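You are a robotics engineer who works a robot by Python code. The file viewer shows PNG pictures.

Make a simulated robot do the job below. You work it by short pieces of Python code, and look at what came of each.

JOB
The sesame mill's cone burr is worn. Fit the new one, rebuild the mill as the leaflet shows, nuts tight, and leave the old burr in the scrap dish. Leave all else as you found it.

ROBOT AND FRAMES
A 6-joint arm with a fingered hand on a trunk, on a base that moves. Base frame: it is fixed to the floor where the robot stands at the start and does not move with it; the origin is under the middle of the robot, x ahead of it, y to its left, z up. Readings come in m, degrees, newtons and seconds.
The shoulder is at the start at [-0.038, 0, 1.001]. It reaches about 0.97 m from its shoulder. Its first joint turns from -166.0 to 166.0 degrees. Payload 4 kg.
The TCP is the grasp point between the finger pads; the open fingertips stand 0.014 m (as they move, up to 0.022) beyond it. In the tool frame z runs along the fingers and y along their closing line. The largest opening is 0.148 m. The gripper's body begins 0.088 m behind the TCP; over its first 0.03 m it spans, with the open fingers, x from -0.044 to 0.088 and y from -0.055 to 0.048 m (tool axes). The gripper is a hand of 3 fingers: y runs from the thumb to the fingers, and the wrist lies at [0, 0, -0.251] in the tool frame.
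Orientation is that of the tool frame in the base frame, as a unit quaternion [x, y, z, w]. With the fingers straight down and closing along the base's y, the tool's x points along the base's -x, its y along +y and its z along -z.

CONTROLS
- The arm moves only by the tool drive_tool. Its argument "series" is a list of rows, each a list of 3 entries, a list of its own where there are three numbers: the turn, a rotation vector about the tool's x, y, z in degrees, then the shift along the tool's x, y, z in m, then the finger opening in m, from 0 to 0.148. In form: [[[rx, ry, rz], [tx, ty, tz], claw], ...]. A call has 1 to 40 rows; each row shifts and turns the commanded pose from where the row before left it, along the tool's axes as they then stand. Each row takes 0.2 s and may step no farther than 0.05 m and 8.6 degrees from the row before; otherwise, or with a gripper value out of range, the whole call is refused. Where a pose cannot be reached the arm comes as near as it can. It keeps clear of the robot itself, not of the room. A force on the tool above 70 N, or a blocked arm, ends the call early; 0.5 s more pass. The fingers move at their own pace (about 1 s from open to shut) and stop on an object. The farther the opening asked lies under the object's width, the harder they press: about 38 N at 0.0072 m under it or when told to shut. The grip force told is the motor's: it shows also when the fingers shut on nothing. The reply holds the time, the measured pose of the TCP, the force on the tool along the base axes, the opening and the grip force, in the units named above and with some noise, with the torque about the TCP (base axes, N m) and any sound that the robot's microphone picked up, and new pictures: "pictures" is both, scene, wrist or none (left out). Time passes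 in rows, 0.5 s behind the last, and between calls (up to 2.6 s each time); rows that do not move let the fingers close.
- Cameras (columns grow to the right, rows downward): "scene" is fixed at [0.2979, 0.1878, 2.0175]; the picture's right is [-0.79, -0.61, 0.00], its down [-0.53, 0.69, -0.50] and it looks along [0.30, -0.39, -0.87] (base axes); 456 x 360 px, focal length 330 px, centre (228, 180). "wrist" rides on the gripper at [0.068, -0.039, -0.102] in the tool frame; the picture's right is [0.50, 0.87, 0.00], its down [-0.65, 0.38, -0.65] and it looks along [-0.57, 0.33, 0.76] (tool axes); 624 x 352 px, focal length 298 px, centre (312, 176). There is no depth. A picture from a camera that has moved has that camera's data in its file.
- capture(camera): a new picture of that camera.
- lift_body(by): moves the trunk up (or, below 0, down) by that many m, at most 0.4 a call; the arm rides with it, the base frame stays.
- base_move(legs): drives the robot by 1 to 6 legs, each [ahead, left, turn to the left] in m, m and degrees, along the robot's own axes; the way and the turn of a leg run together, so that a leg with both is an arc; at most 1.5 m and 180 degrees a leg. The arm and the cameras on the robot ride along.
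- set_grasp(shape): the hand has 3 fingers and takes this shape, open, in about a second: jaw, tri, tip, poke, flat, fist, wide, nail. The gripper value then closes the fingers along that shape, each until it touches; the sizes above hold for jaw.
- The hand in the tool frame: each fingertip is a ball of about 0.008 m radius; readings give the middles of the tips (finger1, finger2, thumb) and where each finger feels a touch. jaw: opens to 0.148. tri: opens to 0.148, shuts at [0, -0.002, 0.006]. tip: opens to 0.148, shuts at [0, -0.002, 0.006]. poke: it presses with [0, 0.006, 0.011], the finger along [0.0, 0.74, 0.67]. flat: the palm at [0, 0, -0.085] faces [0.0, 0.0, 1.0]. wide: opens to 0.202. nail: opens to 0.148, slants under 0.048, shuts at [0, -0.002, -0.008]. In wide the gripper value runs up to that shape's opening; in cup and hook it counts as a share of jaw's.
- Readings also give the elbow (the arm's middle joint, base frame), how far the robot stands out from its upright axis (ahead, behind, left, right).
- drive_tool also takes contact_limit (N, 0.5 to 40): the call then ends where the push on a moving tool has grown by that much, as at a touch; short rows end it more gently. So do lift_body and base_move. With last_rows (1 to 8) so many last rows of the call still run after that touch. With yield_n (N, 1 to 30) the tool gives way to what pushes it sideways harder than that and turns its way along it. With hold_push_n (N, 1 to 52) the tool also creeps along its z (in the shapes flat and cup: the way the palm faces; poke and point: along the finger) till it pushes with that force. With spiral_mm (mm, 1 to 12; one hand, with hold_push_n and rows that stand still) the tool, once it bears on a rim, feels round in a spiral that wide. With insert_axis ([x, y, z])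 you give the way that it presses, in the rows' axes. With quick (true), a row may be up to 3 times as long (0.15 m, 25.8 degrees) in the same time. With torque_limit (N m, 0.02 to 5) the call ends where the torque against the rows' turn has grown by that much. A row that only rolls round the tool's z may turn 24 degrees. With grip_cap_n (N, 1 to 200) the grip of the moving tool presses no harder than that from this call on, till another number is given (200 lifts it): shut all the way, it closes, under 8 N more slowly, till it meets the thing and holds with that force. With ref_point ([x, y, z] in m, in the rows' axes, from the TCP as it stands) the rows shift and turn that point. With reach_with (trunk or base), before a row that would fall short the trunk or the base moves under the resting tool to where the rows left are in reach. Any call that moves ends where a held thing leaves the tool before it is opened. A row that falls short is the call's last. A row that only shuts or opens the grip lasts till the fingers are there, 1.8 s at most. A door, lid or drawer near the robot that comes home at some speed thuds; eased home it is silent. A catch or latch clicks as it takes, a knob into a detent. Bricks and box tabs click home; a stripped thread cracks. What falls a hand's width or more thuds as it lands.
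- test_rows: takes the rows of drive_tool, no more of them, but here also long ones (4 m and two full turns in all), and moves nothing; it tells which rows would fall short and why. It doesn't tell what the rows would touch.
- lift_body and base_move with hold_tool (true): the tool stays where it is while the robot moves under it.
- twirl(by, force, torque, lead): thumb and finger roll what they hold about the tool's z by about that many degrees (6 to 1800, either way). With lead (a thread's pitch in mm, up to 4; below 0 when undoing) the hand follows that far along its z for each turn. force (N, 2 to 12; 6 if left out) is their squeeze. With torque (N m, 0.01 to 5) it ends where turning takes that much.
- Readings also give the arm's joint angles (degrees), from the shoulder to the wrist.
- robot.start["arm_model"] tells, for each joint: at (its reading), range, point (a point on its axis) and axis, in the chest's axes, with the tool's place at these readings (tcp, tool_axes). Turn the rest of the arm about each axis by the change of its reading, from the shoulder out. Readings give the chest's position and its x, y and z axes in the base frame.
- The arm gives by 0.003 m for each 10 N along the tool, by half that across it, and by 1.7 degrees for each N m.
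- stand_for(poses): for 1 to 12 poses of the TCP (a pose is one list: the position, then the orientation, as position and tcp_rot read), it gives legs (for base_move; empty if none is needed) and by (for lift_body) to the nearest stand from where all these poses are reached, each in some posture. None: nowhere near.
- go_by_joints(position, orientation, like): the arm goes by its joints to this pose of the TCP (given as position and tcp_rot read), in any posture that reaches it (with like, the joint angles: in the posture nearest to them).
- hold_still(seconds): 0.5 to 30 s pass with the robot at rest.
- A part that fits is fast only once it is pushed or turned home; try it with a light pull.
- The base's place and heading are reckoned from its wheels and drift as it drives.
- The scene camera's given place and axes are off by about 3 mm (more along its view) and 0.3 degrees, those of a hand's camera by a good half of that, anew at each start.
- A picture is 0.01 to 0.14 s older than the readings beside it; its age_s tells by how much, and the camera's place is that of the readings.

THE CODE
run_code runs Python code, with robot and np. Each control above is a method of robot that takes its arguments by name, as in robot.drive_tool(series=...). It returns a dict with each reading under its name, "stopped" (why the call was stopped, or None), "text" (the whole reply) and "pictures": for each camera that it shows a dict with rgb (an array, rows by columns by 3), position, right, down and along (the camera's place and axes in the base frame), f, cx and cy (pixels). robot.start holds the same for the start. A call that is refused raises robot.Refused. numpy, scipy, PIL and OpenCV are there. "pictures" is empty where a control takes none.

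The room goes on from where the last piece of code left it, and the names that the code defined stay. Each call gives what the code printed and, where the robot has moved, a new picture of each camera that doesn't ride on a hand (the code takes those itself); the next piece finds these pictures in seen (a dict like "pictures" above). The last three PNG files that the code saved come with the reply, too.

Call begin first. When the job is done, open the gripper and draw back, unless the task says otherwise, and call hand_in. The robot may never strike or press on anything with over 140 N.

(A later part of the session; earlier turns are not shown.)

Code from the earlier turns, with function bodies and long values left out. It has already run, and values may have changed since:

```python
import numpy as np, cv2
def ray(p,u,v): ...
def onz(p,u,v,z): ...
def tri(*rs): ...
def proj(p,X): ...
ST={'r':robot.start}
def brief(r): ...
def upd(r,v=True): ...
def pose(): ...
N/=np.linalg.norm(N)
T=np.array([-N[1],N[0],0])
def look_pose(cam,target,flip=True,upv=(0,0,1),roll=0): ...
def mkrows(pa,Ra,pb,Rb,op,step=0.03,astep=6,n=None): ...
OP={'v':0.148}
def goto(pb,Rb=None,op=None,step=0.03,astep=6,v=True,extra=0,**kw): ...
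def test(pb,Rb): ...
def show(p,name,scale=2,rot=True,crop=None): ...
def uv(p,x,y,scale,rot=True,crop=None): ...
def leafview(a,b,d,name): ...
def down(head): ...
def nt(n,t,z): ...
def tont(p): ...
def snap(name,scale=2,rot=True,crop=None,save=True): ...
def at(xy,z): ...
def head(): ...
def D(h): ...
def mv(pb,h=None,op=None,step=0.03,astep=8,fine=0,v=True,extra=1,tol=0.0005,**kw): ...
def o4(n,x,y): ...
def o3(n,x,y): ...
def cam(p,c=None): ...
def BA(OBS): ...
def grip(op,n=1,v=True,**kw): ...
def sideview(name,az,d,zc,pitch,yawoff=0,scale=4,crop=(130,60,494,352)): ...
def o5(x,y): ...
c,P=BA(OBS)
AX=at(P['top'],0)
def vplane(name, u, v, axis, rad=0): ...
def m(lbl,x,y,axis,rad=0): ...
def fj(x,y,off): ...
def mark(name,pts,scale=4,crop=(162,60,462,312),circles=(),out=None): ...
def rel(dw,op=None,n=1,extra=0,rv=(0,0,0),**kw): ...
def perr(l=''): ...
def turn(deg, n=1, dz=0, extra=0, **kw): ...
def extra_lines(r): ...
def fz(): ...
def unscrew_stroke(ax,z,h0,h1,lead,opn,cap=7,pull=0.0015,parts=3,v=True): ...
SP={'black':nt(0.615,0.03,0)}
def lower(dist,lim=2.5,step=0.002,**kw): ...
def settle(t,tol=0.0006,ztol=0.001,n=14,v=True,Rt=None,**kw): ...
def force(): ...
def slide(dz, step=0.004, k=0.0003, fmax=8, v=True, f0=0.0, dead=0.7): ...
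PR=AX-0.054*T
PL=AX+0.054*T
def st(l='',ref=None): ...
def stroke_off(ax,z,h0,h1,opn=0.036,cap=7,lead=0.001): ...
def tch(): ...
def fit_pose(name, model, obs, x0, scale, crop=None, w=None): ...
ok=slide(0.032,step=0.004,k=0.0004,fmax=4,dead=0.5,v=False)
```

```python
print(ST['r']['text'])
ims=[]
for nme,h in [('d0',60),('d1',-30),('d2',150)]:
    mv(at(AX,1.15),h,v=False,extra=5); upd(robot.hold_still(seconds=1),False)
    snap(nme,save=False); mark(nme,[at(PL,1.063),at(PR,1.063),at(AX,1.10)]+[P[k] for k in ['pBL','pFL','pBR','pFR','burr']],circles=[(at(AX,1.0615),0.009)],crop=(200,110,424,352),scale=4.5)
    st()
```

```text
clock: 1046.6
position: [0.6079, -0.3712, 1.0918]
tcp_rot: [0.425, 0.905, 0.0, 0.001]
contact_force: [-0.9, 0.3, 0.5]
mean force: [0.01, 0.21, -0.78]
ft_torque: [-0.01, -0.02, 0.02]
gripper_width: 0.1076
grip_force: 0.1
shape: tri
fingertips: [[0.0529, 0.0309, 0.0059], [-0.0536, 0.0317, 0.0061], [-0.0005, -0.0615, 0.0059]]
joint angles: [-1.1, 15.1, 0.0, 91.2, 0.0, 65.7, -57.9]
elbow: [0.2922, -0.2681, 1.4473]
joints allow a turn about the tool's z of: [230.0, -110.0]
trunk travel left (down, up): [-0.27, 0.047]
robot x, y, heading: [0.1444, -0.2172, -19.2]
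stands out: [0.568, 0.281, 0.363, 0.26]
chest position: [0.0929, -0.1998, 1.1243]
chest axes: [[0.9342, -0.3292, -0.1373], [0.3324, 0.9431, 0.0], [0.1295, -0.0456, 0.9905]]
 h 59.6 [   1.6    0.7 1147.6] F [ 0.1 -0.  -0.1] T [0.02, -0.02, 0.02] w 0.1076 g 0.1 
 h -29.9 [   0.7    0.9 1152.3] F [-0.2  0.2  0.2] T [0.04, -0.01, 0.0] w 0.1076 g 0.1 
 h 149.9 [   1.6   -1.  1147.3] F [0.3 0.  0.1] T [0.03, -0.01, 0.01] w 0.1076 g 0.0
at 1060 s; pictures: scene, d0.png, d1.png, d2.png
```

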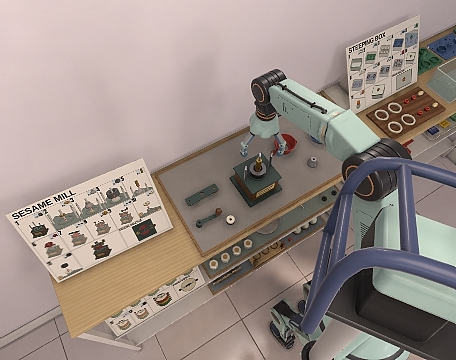

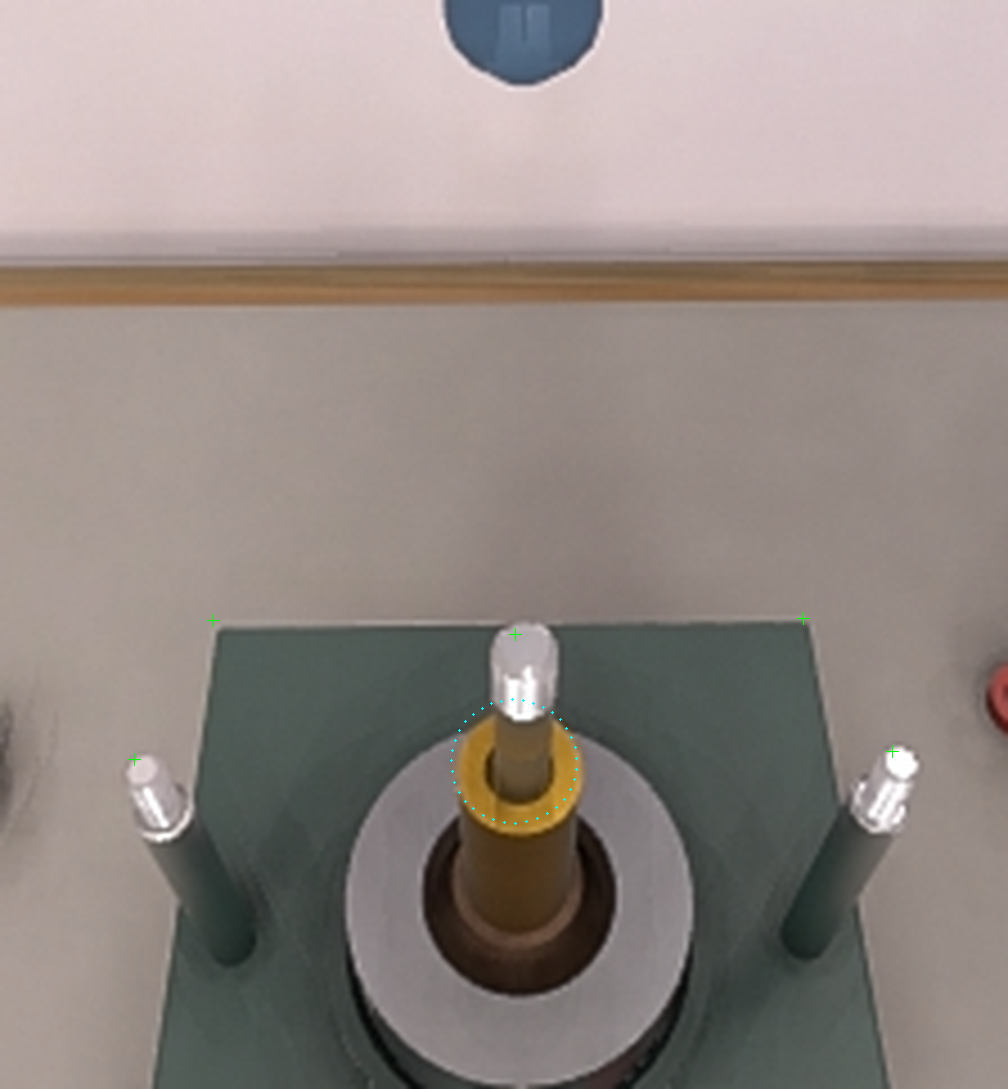

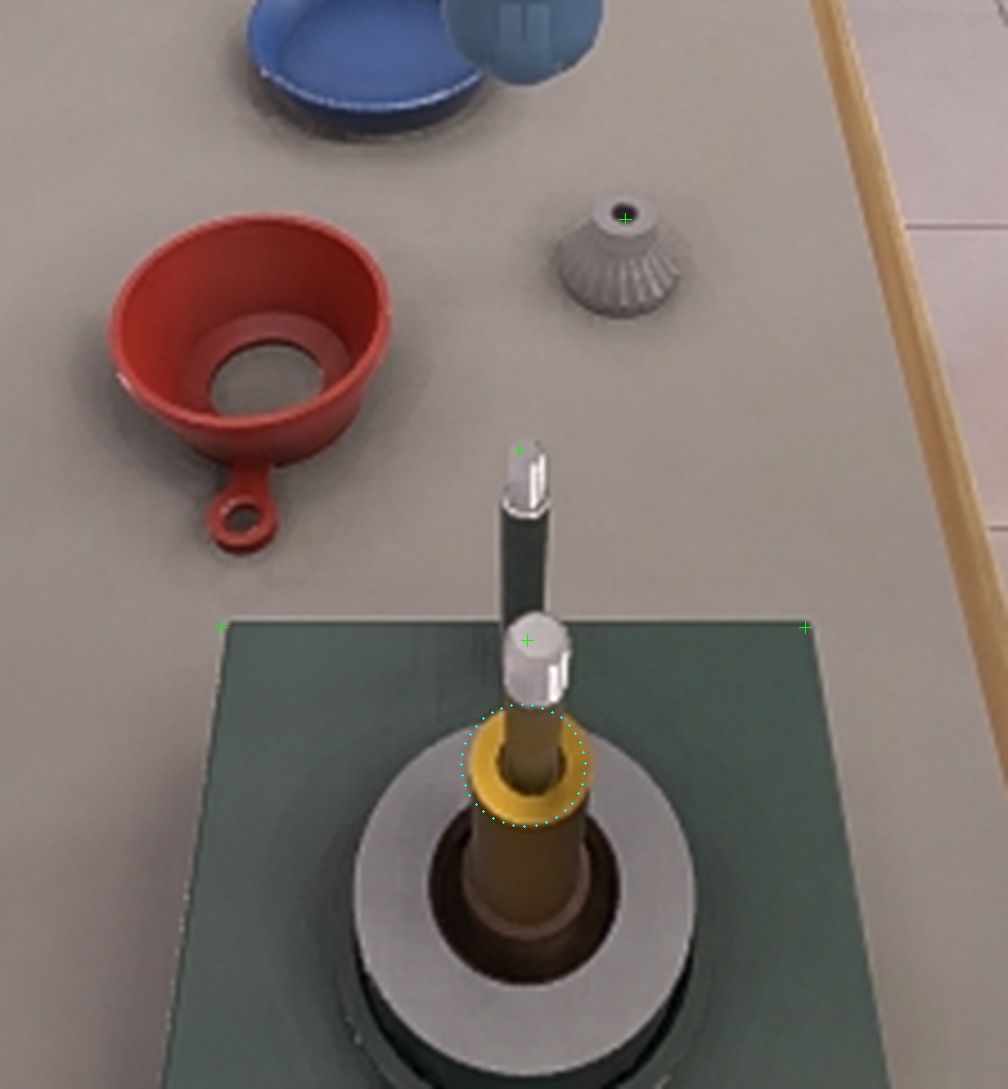

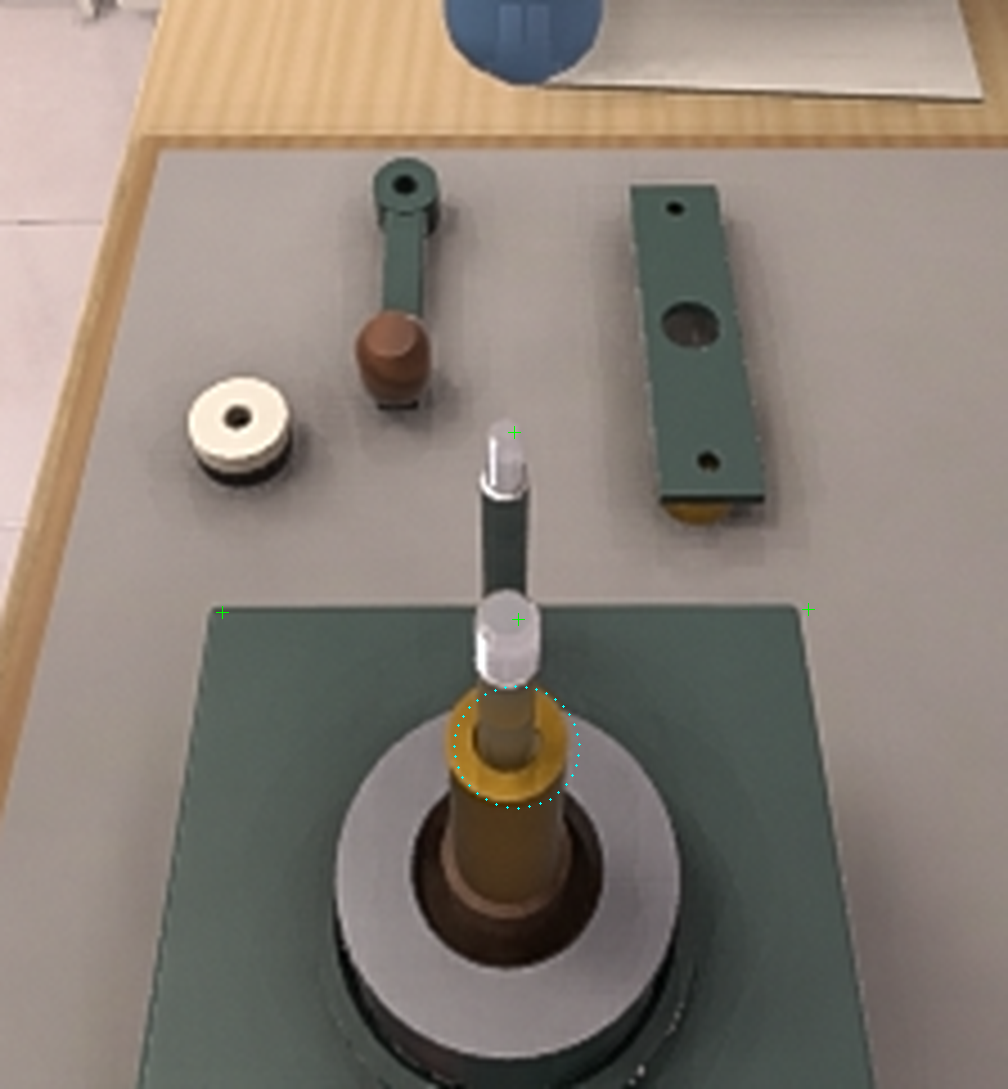

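```python
dN=-0.0015*N-0.0002*T
AX=AX+dN; PL=AX+0.054*T; PR=AX-0.054*T
for k in P:
    if k!='burr': P[k]=P[k]+dN
ST['ref']=AX
r=upd(robot.set_grasp(shape='tip'),False); OP['v']=0.148
mv(at(AX,1.15),60,op=0.034,v=False)
mv(at(AX,1.075),60,v=False,step=0.01); settle(at(AX,1.075),tol=0.001,ztol=0.002)
mv(at(AX,1.045),60,step=0.004,contact_limit=3,v=False); settle(at(AX,1.045),tol=0.0008); st(); tch()
MK=lambda: [at(PL,1.063),at(PR,1.063),at(AX,1.10)]+[P[k] for k in ['pBL','pFL','pBR','pFR']]
snap('sl1',save=False); mark('sl1',MK(),circles=[(at(AX,1.0615),0.009)],crop=(130,40,494,352),scale=3)
grip(0.0,5,v=False,grip_cap_n=7); st(); tch()
ok=slide(0.02,step=0.005,k=0.0004,fmax=4,dead=0.5); print(ok)
snap('sl2',save=False); mark('sl2',MK(),crop=(130,40,494,352),scale=3)
```

```text
settled 5 [ 0.6 -0.7  0.1] [-0.16  0.2  -0.14] F [0.6, -0.4, 0.3]
settled 13 [-0.5 -1.1  1. ] [-0.26 -0.01  0.01] F [0.1, 0.1, 0.1]
 h 60.0 [  -0.1   -1.2 1046. ] F [0.1 0.1 0.1] T [-0.01, 0.01, 0.04] w 0.0348 g 0.2 
   tips [[0.0215, 0.0123, 0.0062], [-0.0211, 0.0126, 0.0065], [0.0005, -0.0253, 0.0064]] touch None
 h 60.0 [  -0.3   -1.2 1045.7] F [-0.  -0.1  0.2] T [0.02, -0.02, -0.01] w 0.0139 g 7.1 
   tips [[0.0137, 0.0074, 0.0049], [-0.0132, 0.0067, 0.0053], [0.0, -0.0124, 0.0056]] touch [[0.0082, 0.0043, 0.0045], [-0.007, 0.0059, 0.0055], [0.0007, -0.0077, 0.0059]]
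  slide h 60.0 [  -0.7    1.1 1048.7] F [ 0.1  0.2 -0.7] T [-0.01, 0.02, 0.01] w 0.0138 g 7.4 
  slide h 60.0 [  -1.1   -0.2 1054.2] F [-0.1 -0.4 -0.7] T [0.0, 0.01, 0.0] w 0.0139 g 7.4 
  slide h 60.0 [   0.9    0.  1060. ] F [-0.4  0.1 -0.7] T [0.02, 0.01, 0.0] w 0.0138 g 7.2 
  slide h 60.0 [  -1.3   -0.1 1064.6] F [-0.  -0.2 -0.7] T [-0.03, 0.01, 0.02] w 0.0138 g 6.4 
True
at 1087 s; pictures: scene, sl1.png, sl2.png
```

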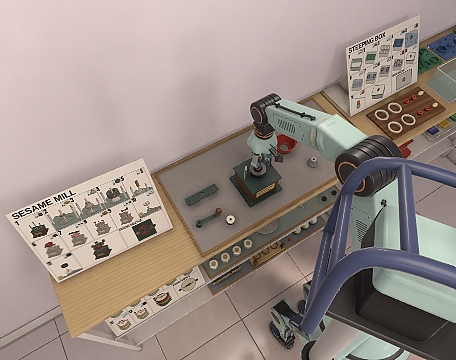

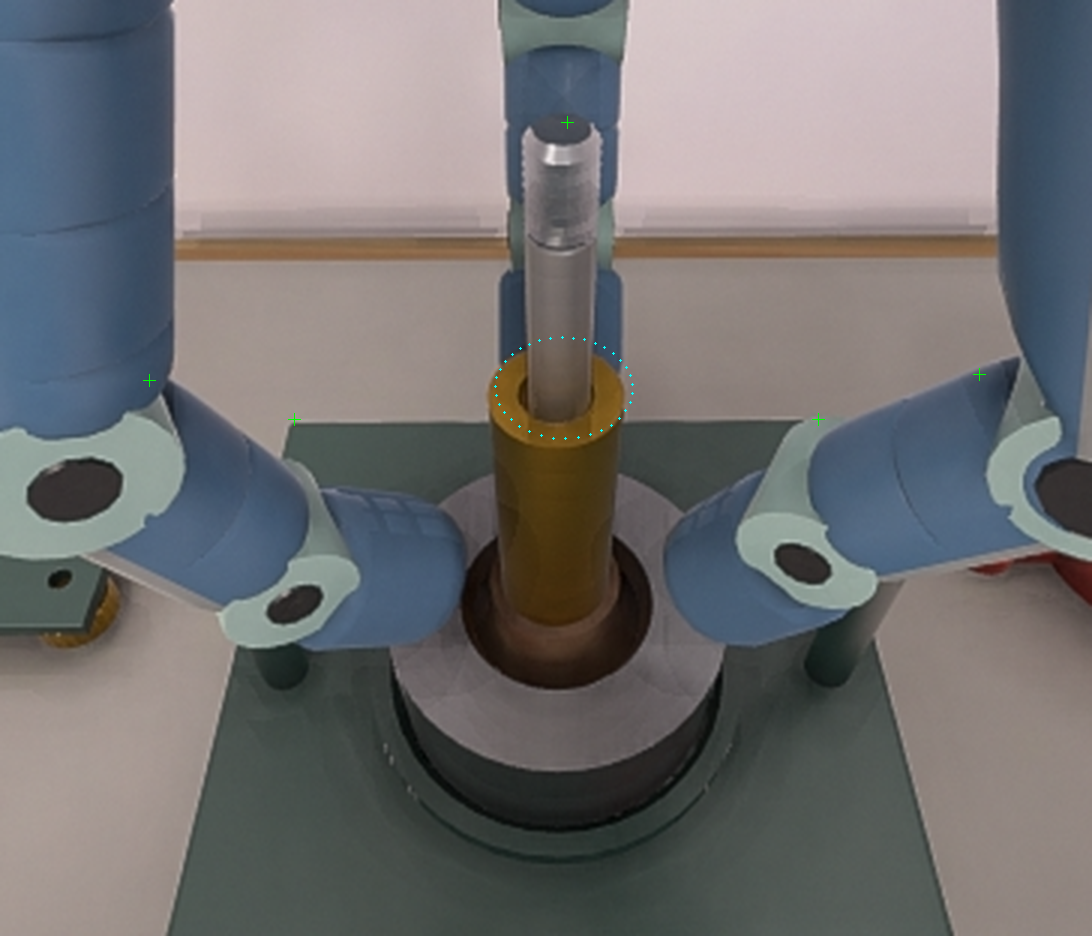

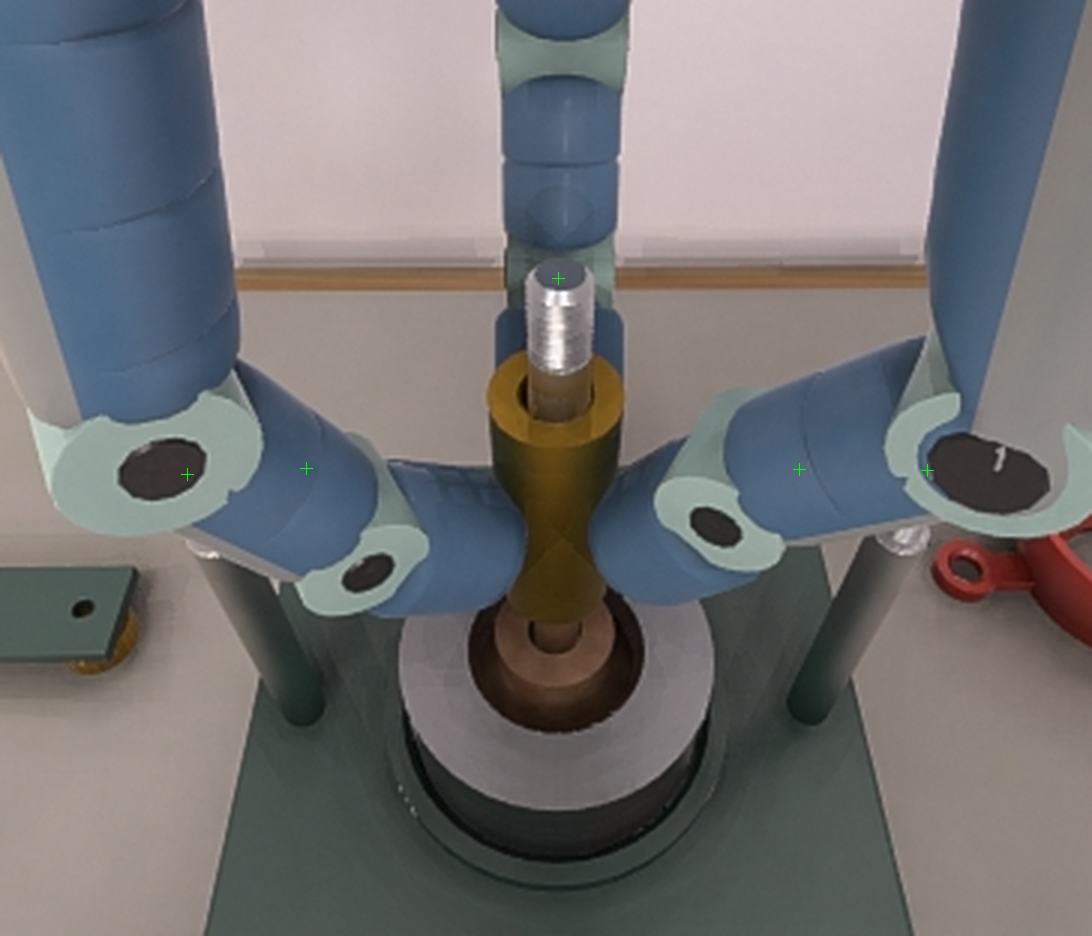

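```python
ok=slide(0.075,step=0.0075,k=0.0004,fmax=4,dead=0.5,v=False); st(); print(ok)
snap('sl3',save=False); mark('sl3',MK(),crop=(200,130,424,352),scale=4)
if ok:
    mv(at(AX,1.17),60,step=0.01,v=False)
    q=nt(0.635,-0.48,0)
    mv(at(q,1.17),60,step=0.025,v=False); mv(at(q,0.945),60,step=0.02,v=False); settle(at(q,0.938),tol=0.0015,ztol=0.002)
    lower(0.022,lim=1.8,step=0.001); upd(robot.hold_still(seconds=0.5),False); st(); tch()
    SP['sleeve']=pose()[0].copy()
    snap('sl4',2.5)
```

```text
h 60.0 [  -0.2    1.8 1140.4] F [ 0.1  0.2 -0.6] T [0.01, 0.0, -0.02] w 0.0137 g 6.5 
True
settled 2 [-0.4  0.6 -0.6] [-0.05  0.15  0.27] F [0.0, -0.4, -0.1]
lower h 59.7 [ -64.2 -344.4  920.6] F [-0.7  0.3  0.5] T [0.01, -0.02, 0.0] w 0.0142 g 7.0 ['stopped in row 18: the force on the tool changed by as much as was ask']
 h 59.7 [ -64.2 -344.4  920.6] F [-0.4  0.4  0.3] T [0.0, -0.01, 0.01] w 0.0142 g 7.0 
   tips [[0.0132, 0.0084, 0.0047], [-0.0138, 0.0084, 0.0047], [-0.0002, -0.0137, 0.0045]] touch [[0.0087, 0.0037, 0.0058], [-0.007, 0.0059, 0.0053], [0.0006, -0.0068, 0.0044]]
at 1110 s; pictures: scene, sl3.png, sl4.png
```

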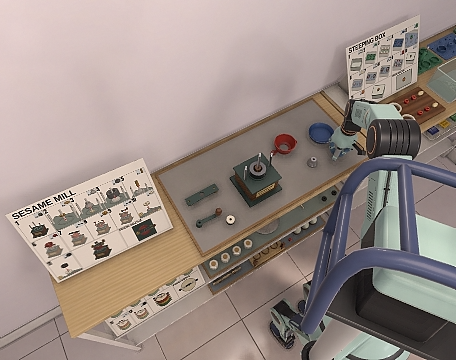

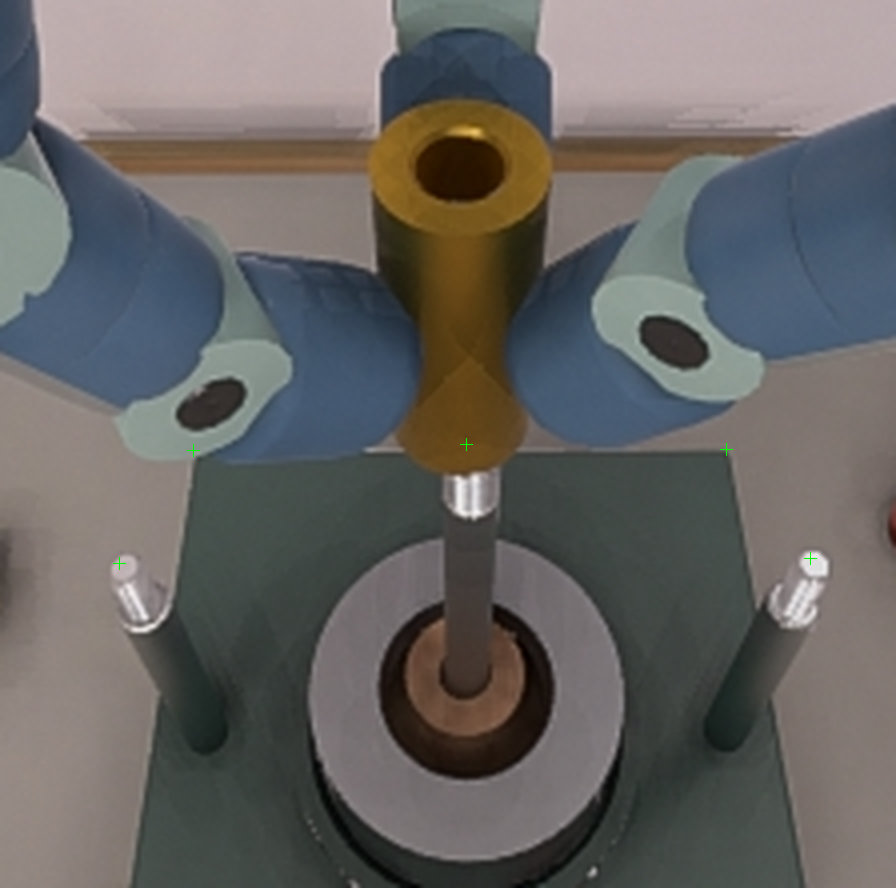

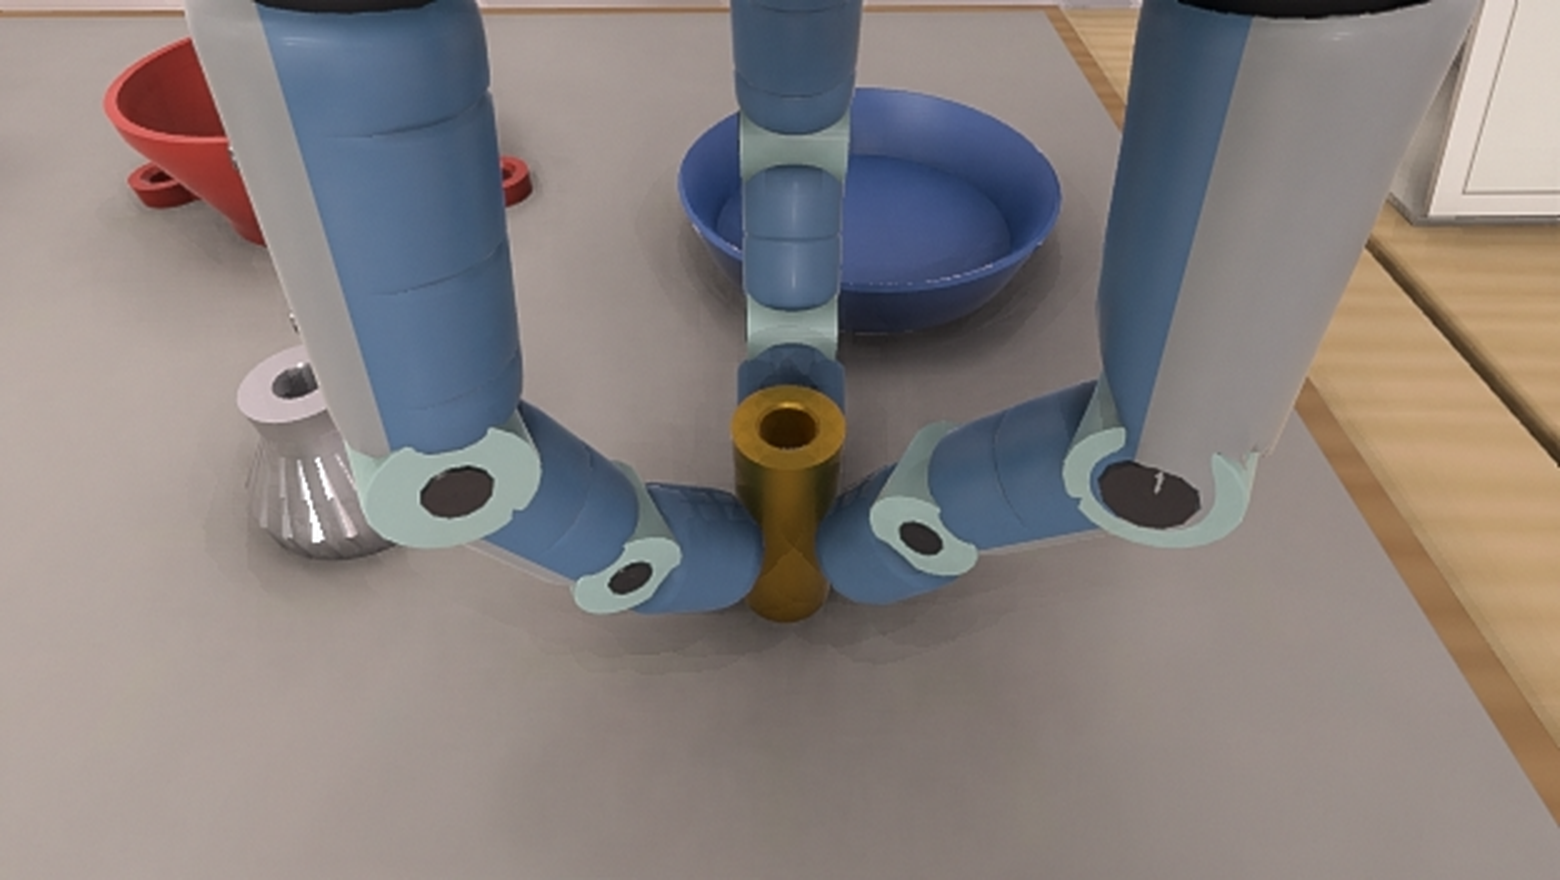

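```python
grip(0.04,3,v=False)
mv(at(SP['sleeve'],0.99),60,v=False,step=0.008,extra=3)
snap('sl5',save=False); mark('sl5',[at(SP['sleeve'],0.937)],circles=[(at(SP['sleeve'],0.937),0.009)],crop=(162,60,462,352),scale=3)
mv(at(SP['sleeve'],1.15),60,v=False)
mv(at(AX,1.15),60,op=0.074,v=False)
mv(at(AX,1.035),60,v=False,step=0.008,contact_limit=3); settle(at(AX,1.032),tol=0.001,ztol=0.002)
lower(0.028,lim=2.5,step=0.001); upd(robot.hold_still(seconds=0.5),False); st(); tch()
snap('rg1',save=False); mark('rg1',MK(),circles=[(at(AX,1.006),0.03)],crop=(0,0,624,352),scale=2.5)
```

```text
settled 2 [ 0.3  0.6 -1.5] [0.15 0.31 0.01] F [0.1, -0.4, 0.2]
lower h 60.0 [  -0.5    0.7 1009.6] F [-0.2  0.4  0.9] T [0.0, 0.01, -0.01] w 0.0738 g 0.1 ['stopped in row 25: the force on the tool changed by as much as was ask']
 h 60.0 [  -0.5    0.7 1009.6] F [-0.1  0.4  1.5] T [0.03, 0.05, 0.0] w 0.0738 g 0.1 
   tips [[0.0385, 0.023, 0.0062], [-0.0384, 0.0223, 0.0061], [-0.0005, -0.0443, 0.0064]] touch None
at 1131 s; pictures: scene, sl5.png, rg1.png
```

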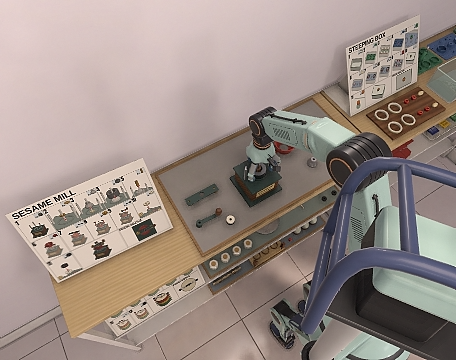

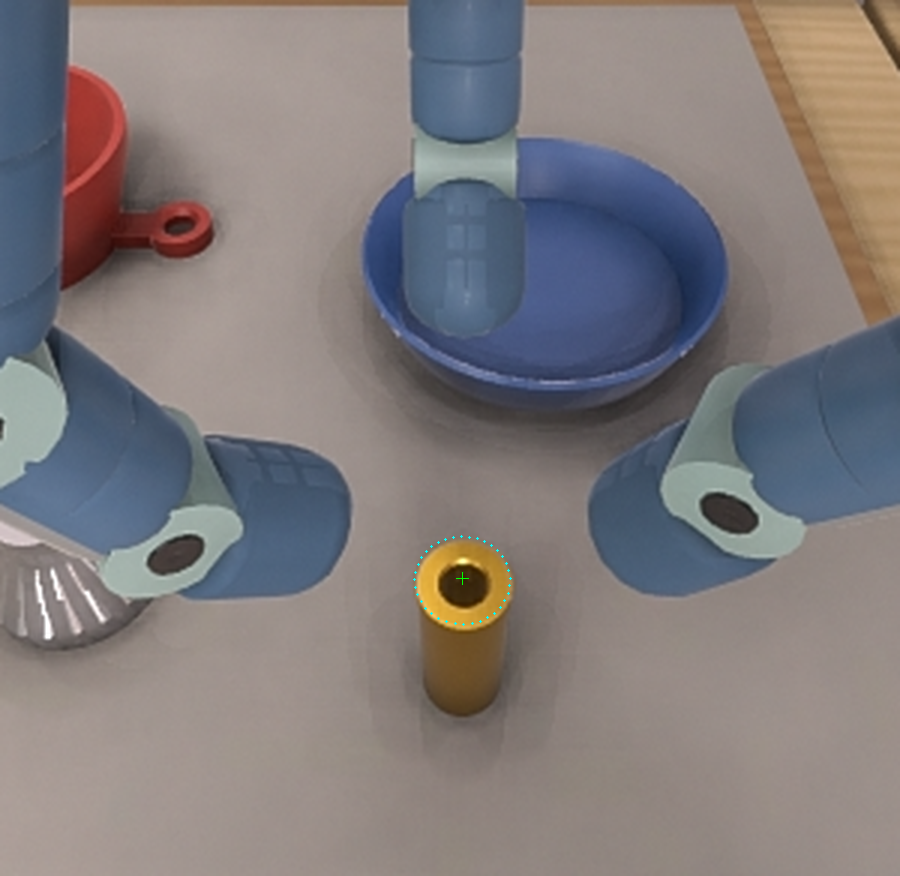

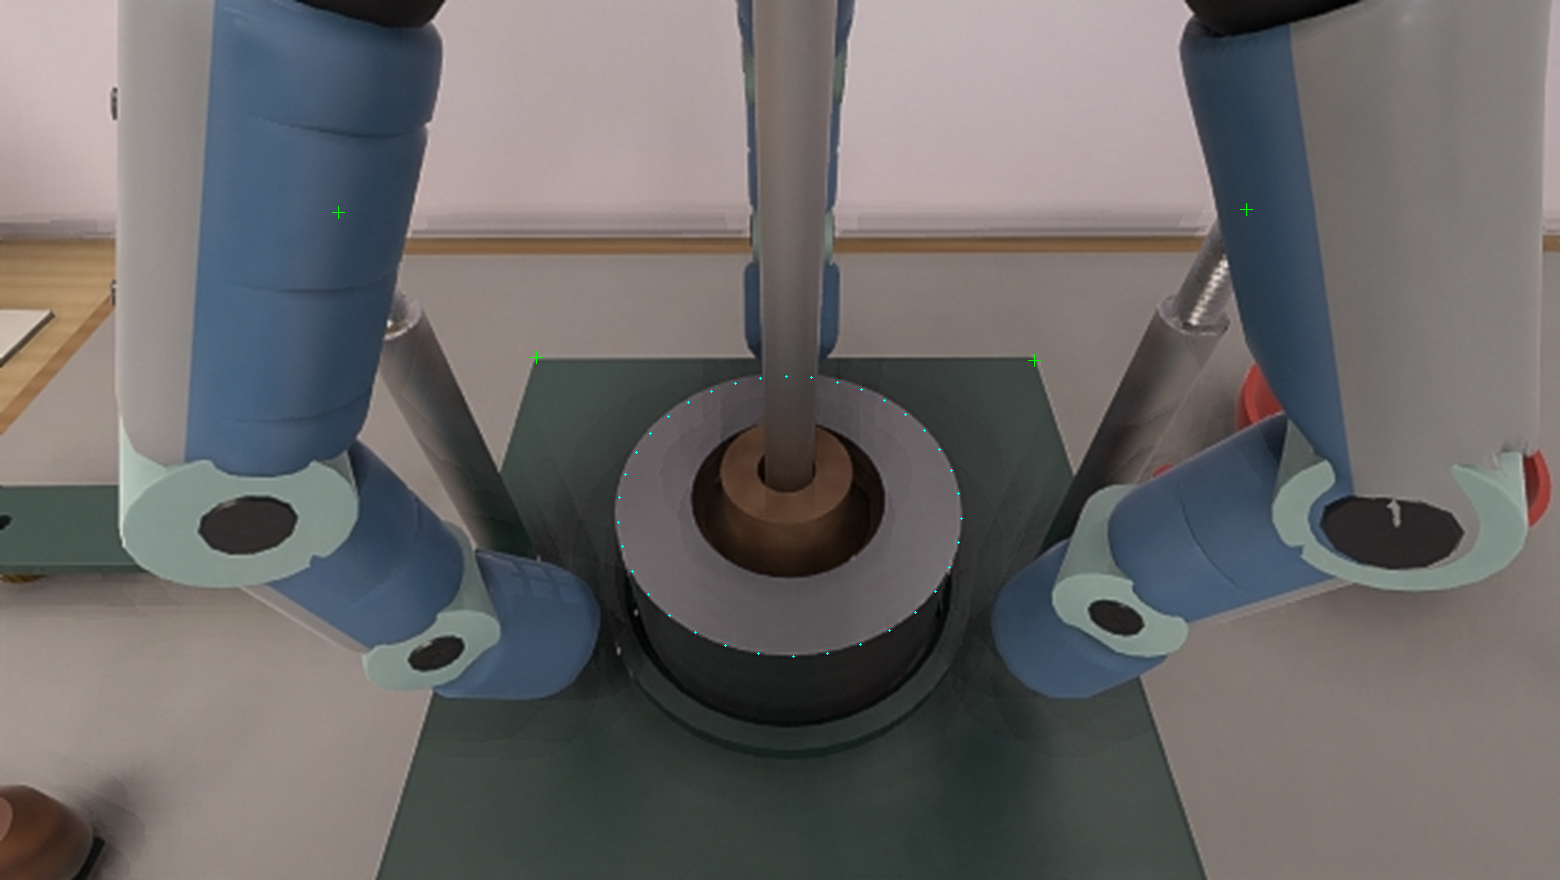

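```python
grip(0.0,7,v=False,grip_cap_n=12); st(); tch()
upd(robot.hold_still(seconds=1),False); st(); tch()
ok=slide(0.009,step=0.003,k=0.0003,fmax=9,dead=0.6); print(ok); tch()
upd(robot.hold_still(seconds=2),False); st(); tch()
snap('rg2',save=False); mark('rg2',MK(),circles=[(at(AX,1.006),0.03)],crop=(130,80,494,352),scale=3)
```

```text
h 60.0 [  -0.6    0.6 1009.3] F [-0.1 -0.1  1.2] T [0.0, 0.04, -0.03] w 0.0544 g 11.8 
   tips [[0.0317, 0.018, 0.0061], [-0.0326, 0.0182, 0.0064], [0.0, -0.034, 0.0052]] touch [[0.0266, 0.016, 0.006], [-0.0262, 0.0169, 0.0059], [-0.0011, -0.0283, 0.0056]]
 h 60.0 [  -0.5    0.7 1009.3] F [-0.1 -0.2  0.6] T [0.01, 0.0, -0.01] w 0.0543 g 12.1 
   tips [[0.0308, 0.0167, 0.006], [-0.0307, 0.0195, 0.005], [-0.0001, -0.0332, 0.0057]] touch [[0.0264, 0.0161, 0.0067], [-0.0264, 0.0169, 0.0058], [-0.0001, -0.0284, 0.0054]]
  slide h 60.1 [  -0.8    1.3 1010. ] F [-1.1 -0.8 -2.8] T [-0.02, 0.03, -0.01] w 0.0543 g 12.7 
  slide h 60.1 [  -1.    -0.9 1013.5] F [ 0.3  0.3 -2.4] T [0.01, -0.04, -0.01] w 0.0543 g 11.8 
  slide h 60.1 [  -1.1   -0.3 1017.9] F [-0.4  0.2 -2.6] T [0.01, -0.02, -0.02] w 0.0542 g 11.8 
True
   tips [[0.0309, 0.0183, 0.0059], [-0.0311, 0.0195, 0.006], [-0.0001, -0.0332, 0.0057]] touch [[0.0256, 0.0176, 0.006], [-0.0265, 0.0171, 0.0062], [-0.0006, -0.0278, 0.0054]]
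 h 60.1 [  -1.    -0.3 1017.8] F [ 0.1 -0.  -2.7] T [-0.01, 0.01, 0.03] w 0.0542 g 11.7 
   tips [[0.0309, 0.0183, 0.0059], [-0.0311, 0.0195, 0.006], [-0.0001, -0.0332, 0.0057]] touch [[0.0257, 0.017, 0.0058], [-0.026, 0.0165, 0.0062], [-0.0013, -0.0274, 0.0061]]
at 1139 s; pictures: scene, rg2.png
```

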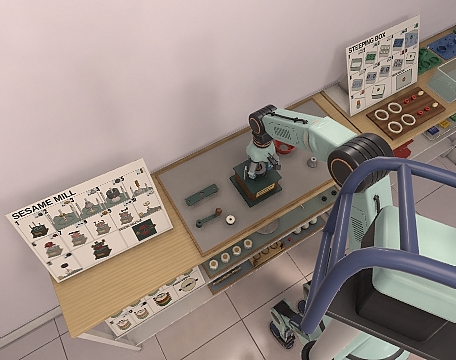

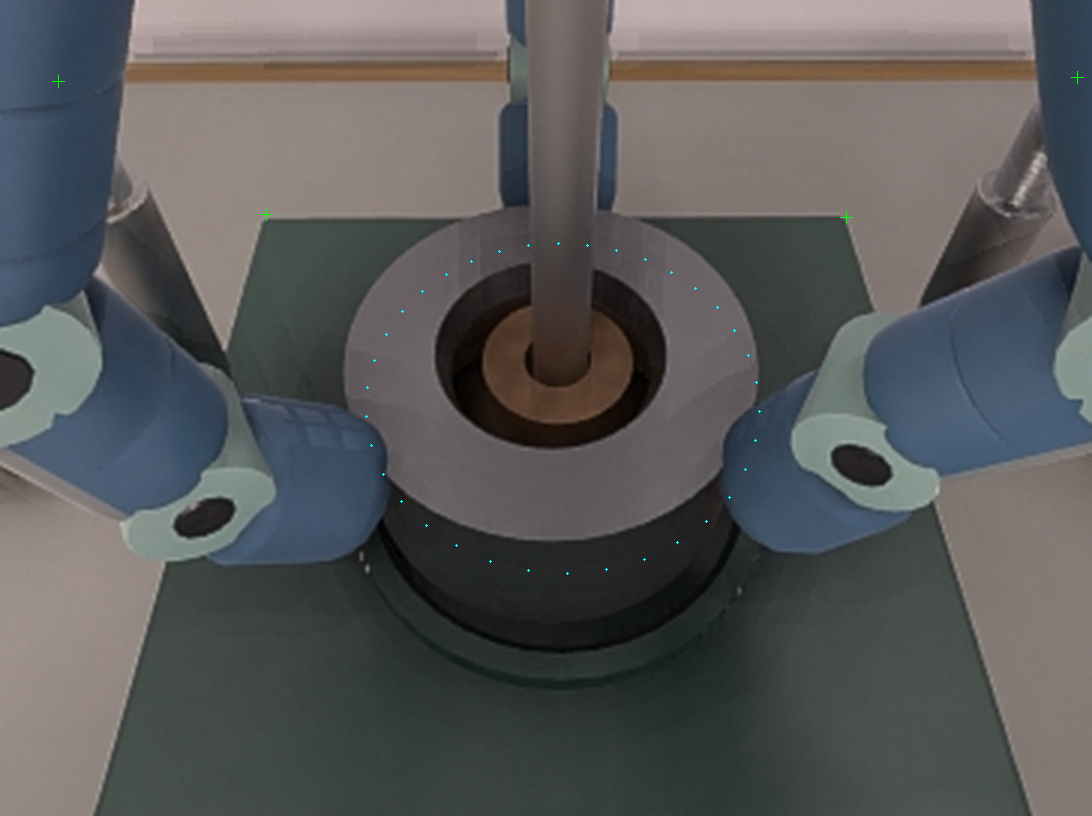

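```python
mv(at(AX,1.16),60,step=0.006,v=False); st(); tch()
snap('rg3',save=False); mark('rg3',MK(),crop=(200,130,424,352),scale=4)
q=nt(0.615,-0.295,0)
mv(at(q,1.16),60,step=0.012,v=False); mv(at(q,0.945),60,step=0.012,v=False); settle(at(q,0.938),tol=0.0015,ztol=0.002); tch()
lower(0.022,lim=3.5,step=0.001); upd(robot.hold_still(seconds=0.5),False); st(); tch()
SP['ring']=pose()[0].copy()
snap('rg4',2.5)
```

```text
h 59.7 [  -1.5   -0.5 1160. ] F [-0.5  0.4 -2.1] T [0.01, 0.01, 0.0] w 0.0546 g 11.6 
   tips [[0.0314, 0.0191, 0.0063], [-0.0311, 0.0195, 0.006], [0.0008, -0.0324, 0.0045]] touch [[0.0259, 0.0178, 0.0057], [-0.0268, 0.0179, 0.0056], [-0.0013, -0.0275, 0.005]]
settled 1 [ 1.1 -0.5 -0.3] [ 0.1  -0.05 -0.14] F [0.2, -0.3, -3.1]
   tips [[0.0305, 0.0201, 0.0054], [-0.0319, 0.0204, 0.0067], [0.0002, -0.0333, 0.0057]] touch [[0.0248, 0.0176, 0.005], [-0.0273, 0.0185, 0.0065], [-0.0007, -0.0275, 0.0066]]
lower h 60.1 [ -85.  -161.2  919.6] F [-0.4  0.3 -1.5] T [-0.03, 0.0, 0.02] w 0.0541 g 12.1 ['stopped in row 22: the force on the tool changed by as much as was ask']
 h 60.1 [ -85.  -161.2  919.6] F [ 0.1  0.6 -2.3] T [-0.01, 0.02, -0.01] w 0.0541 g 11.8 
   tips [[0.0305, 0.0201, 0.0054], [-0.0326, 0.0191, 0.0056], [0.0002, -0.0333, 0.0057]] touch [[0.0245, 0.0179, 0.0051], [-0.0271, 0.0183, 0.0057], [-0.0009, -0.0273, 0.0053]]
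at 1159 s; pictures: scene, rg3.png, rg4.png
```

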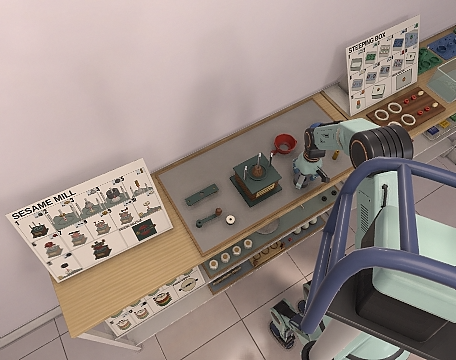

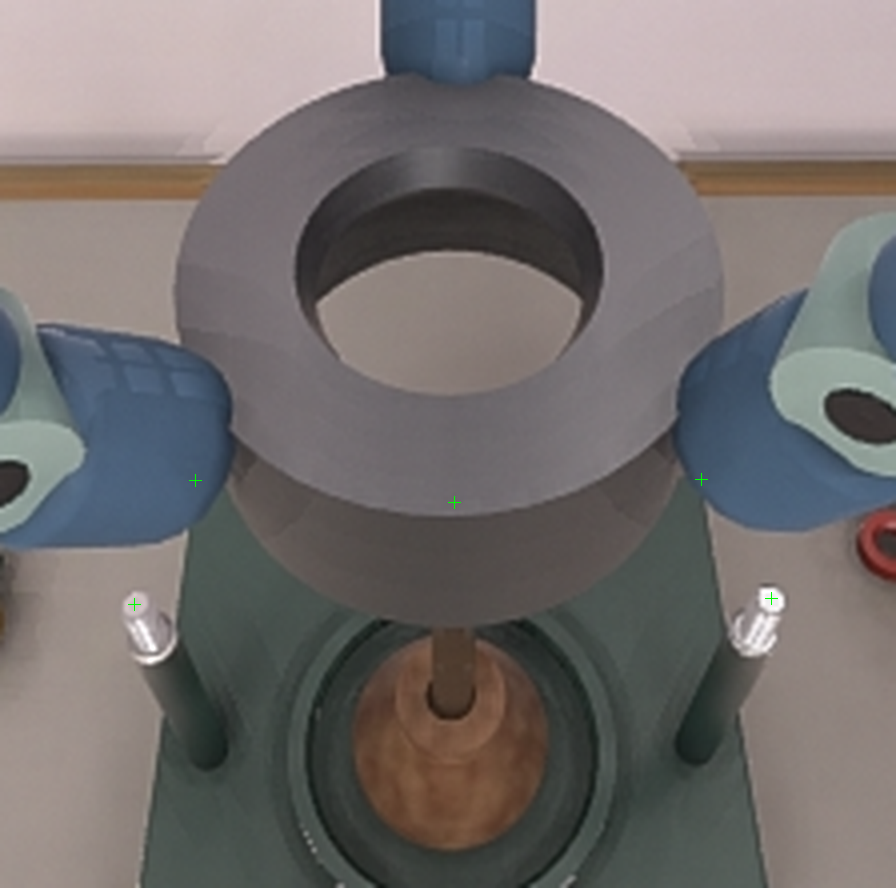

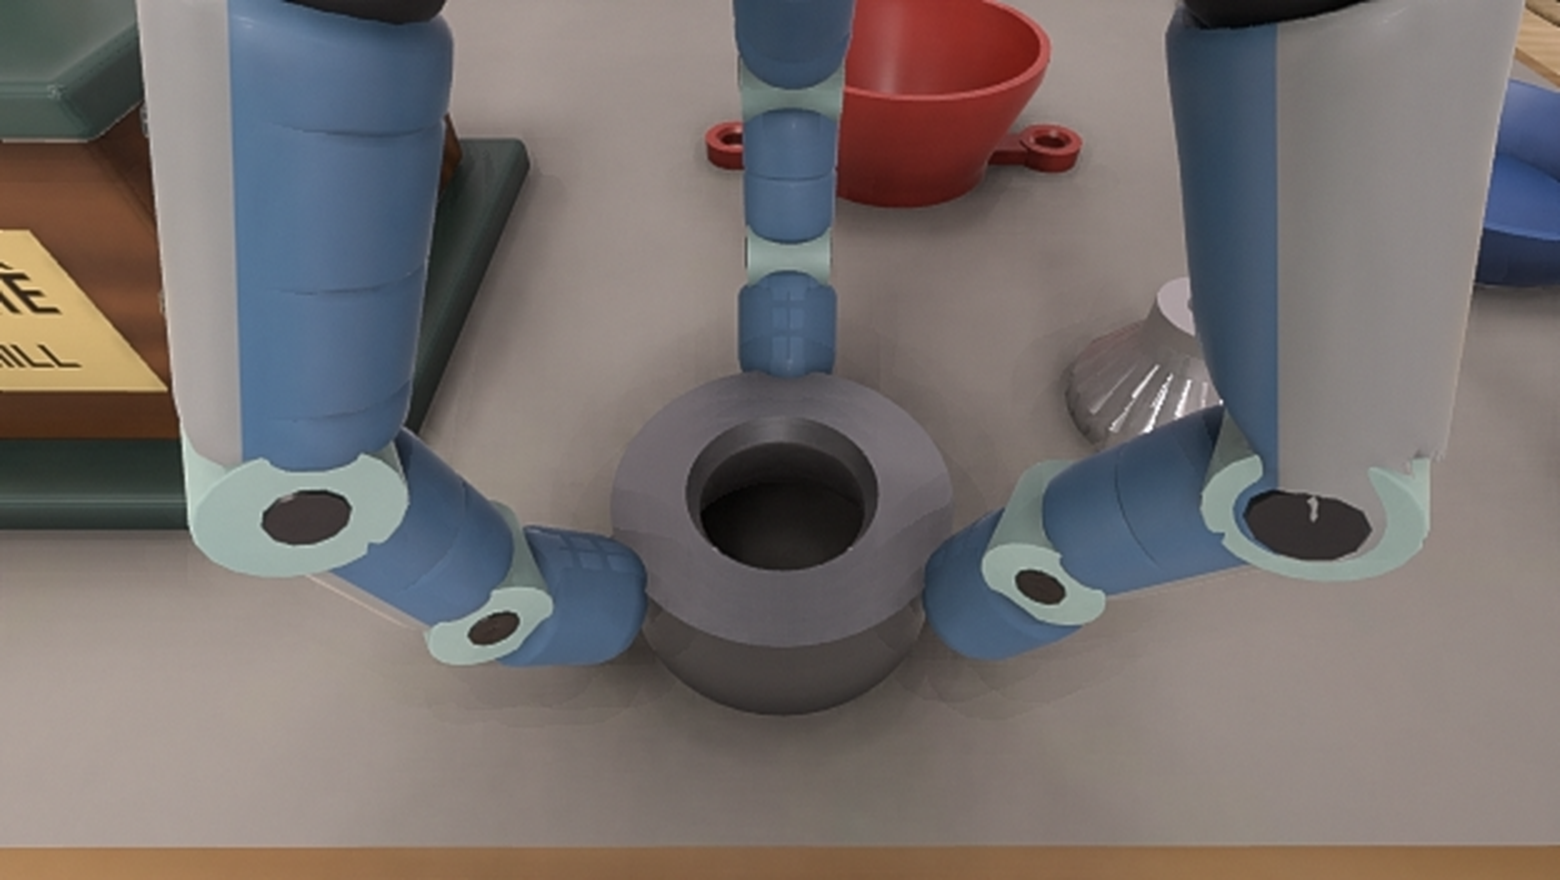

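```python
for i in range(3):
    if fz()>-1: break
    rel(np.array([0,0,-0.0006]),extra=3); st()
SP['ring']=pose()[0].copy()
grip(0.076,3,v=False)
mv(at(SP['ring'],0.99),60,v=False,step=0.008,extra=3)
snap('rg5',save=False); mark('rg5',[P['burr']],circles=[(at(SP['ring'],0.9175),0.03)],crop=(162,130,562,352),scale=3)
mv(at(SP['ring'],1.15),60,v=False)
mv(at(AX,1.15),60,op=0.05,v=False)
mv(at(AX,1.04),60,v=False,step=0.008,contact_limit=3); settle(at(AX,1.035),tol=0.001,ztol=0.002)
snap('ob1',save=False); mark('ob1',MK(),circles=[(at(AX,1.0135),0.011),(at(AX,0.981),0.022)],crop=(200,100,424,340),scale=5)
```

```text
h 60.1 [ -85.3 -160.9  919.4] F [ 0.8 -0.9 -0.5] T [0.01, -0.01, -0.02] w 0.0541 g 11.7 
settled 2 [-0.  -1.1  0.7] [ 0.15  0.05 -0.14] F [0.1, -1.0, -1.0]
at 1173 s; pictures: scene, rg5.png, ob1.png
```

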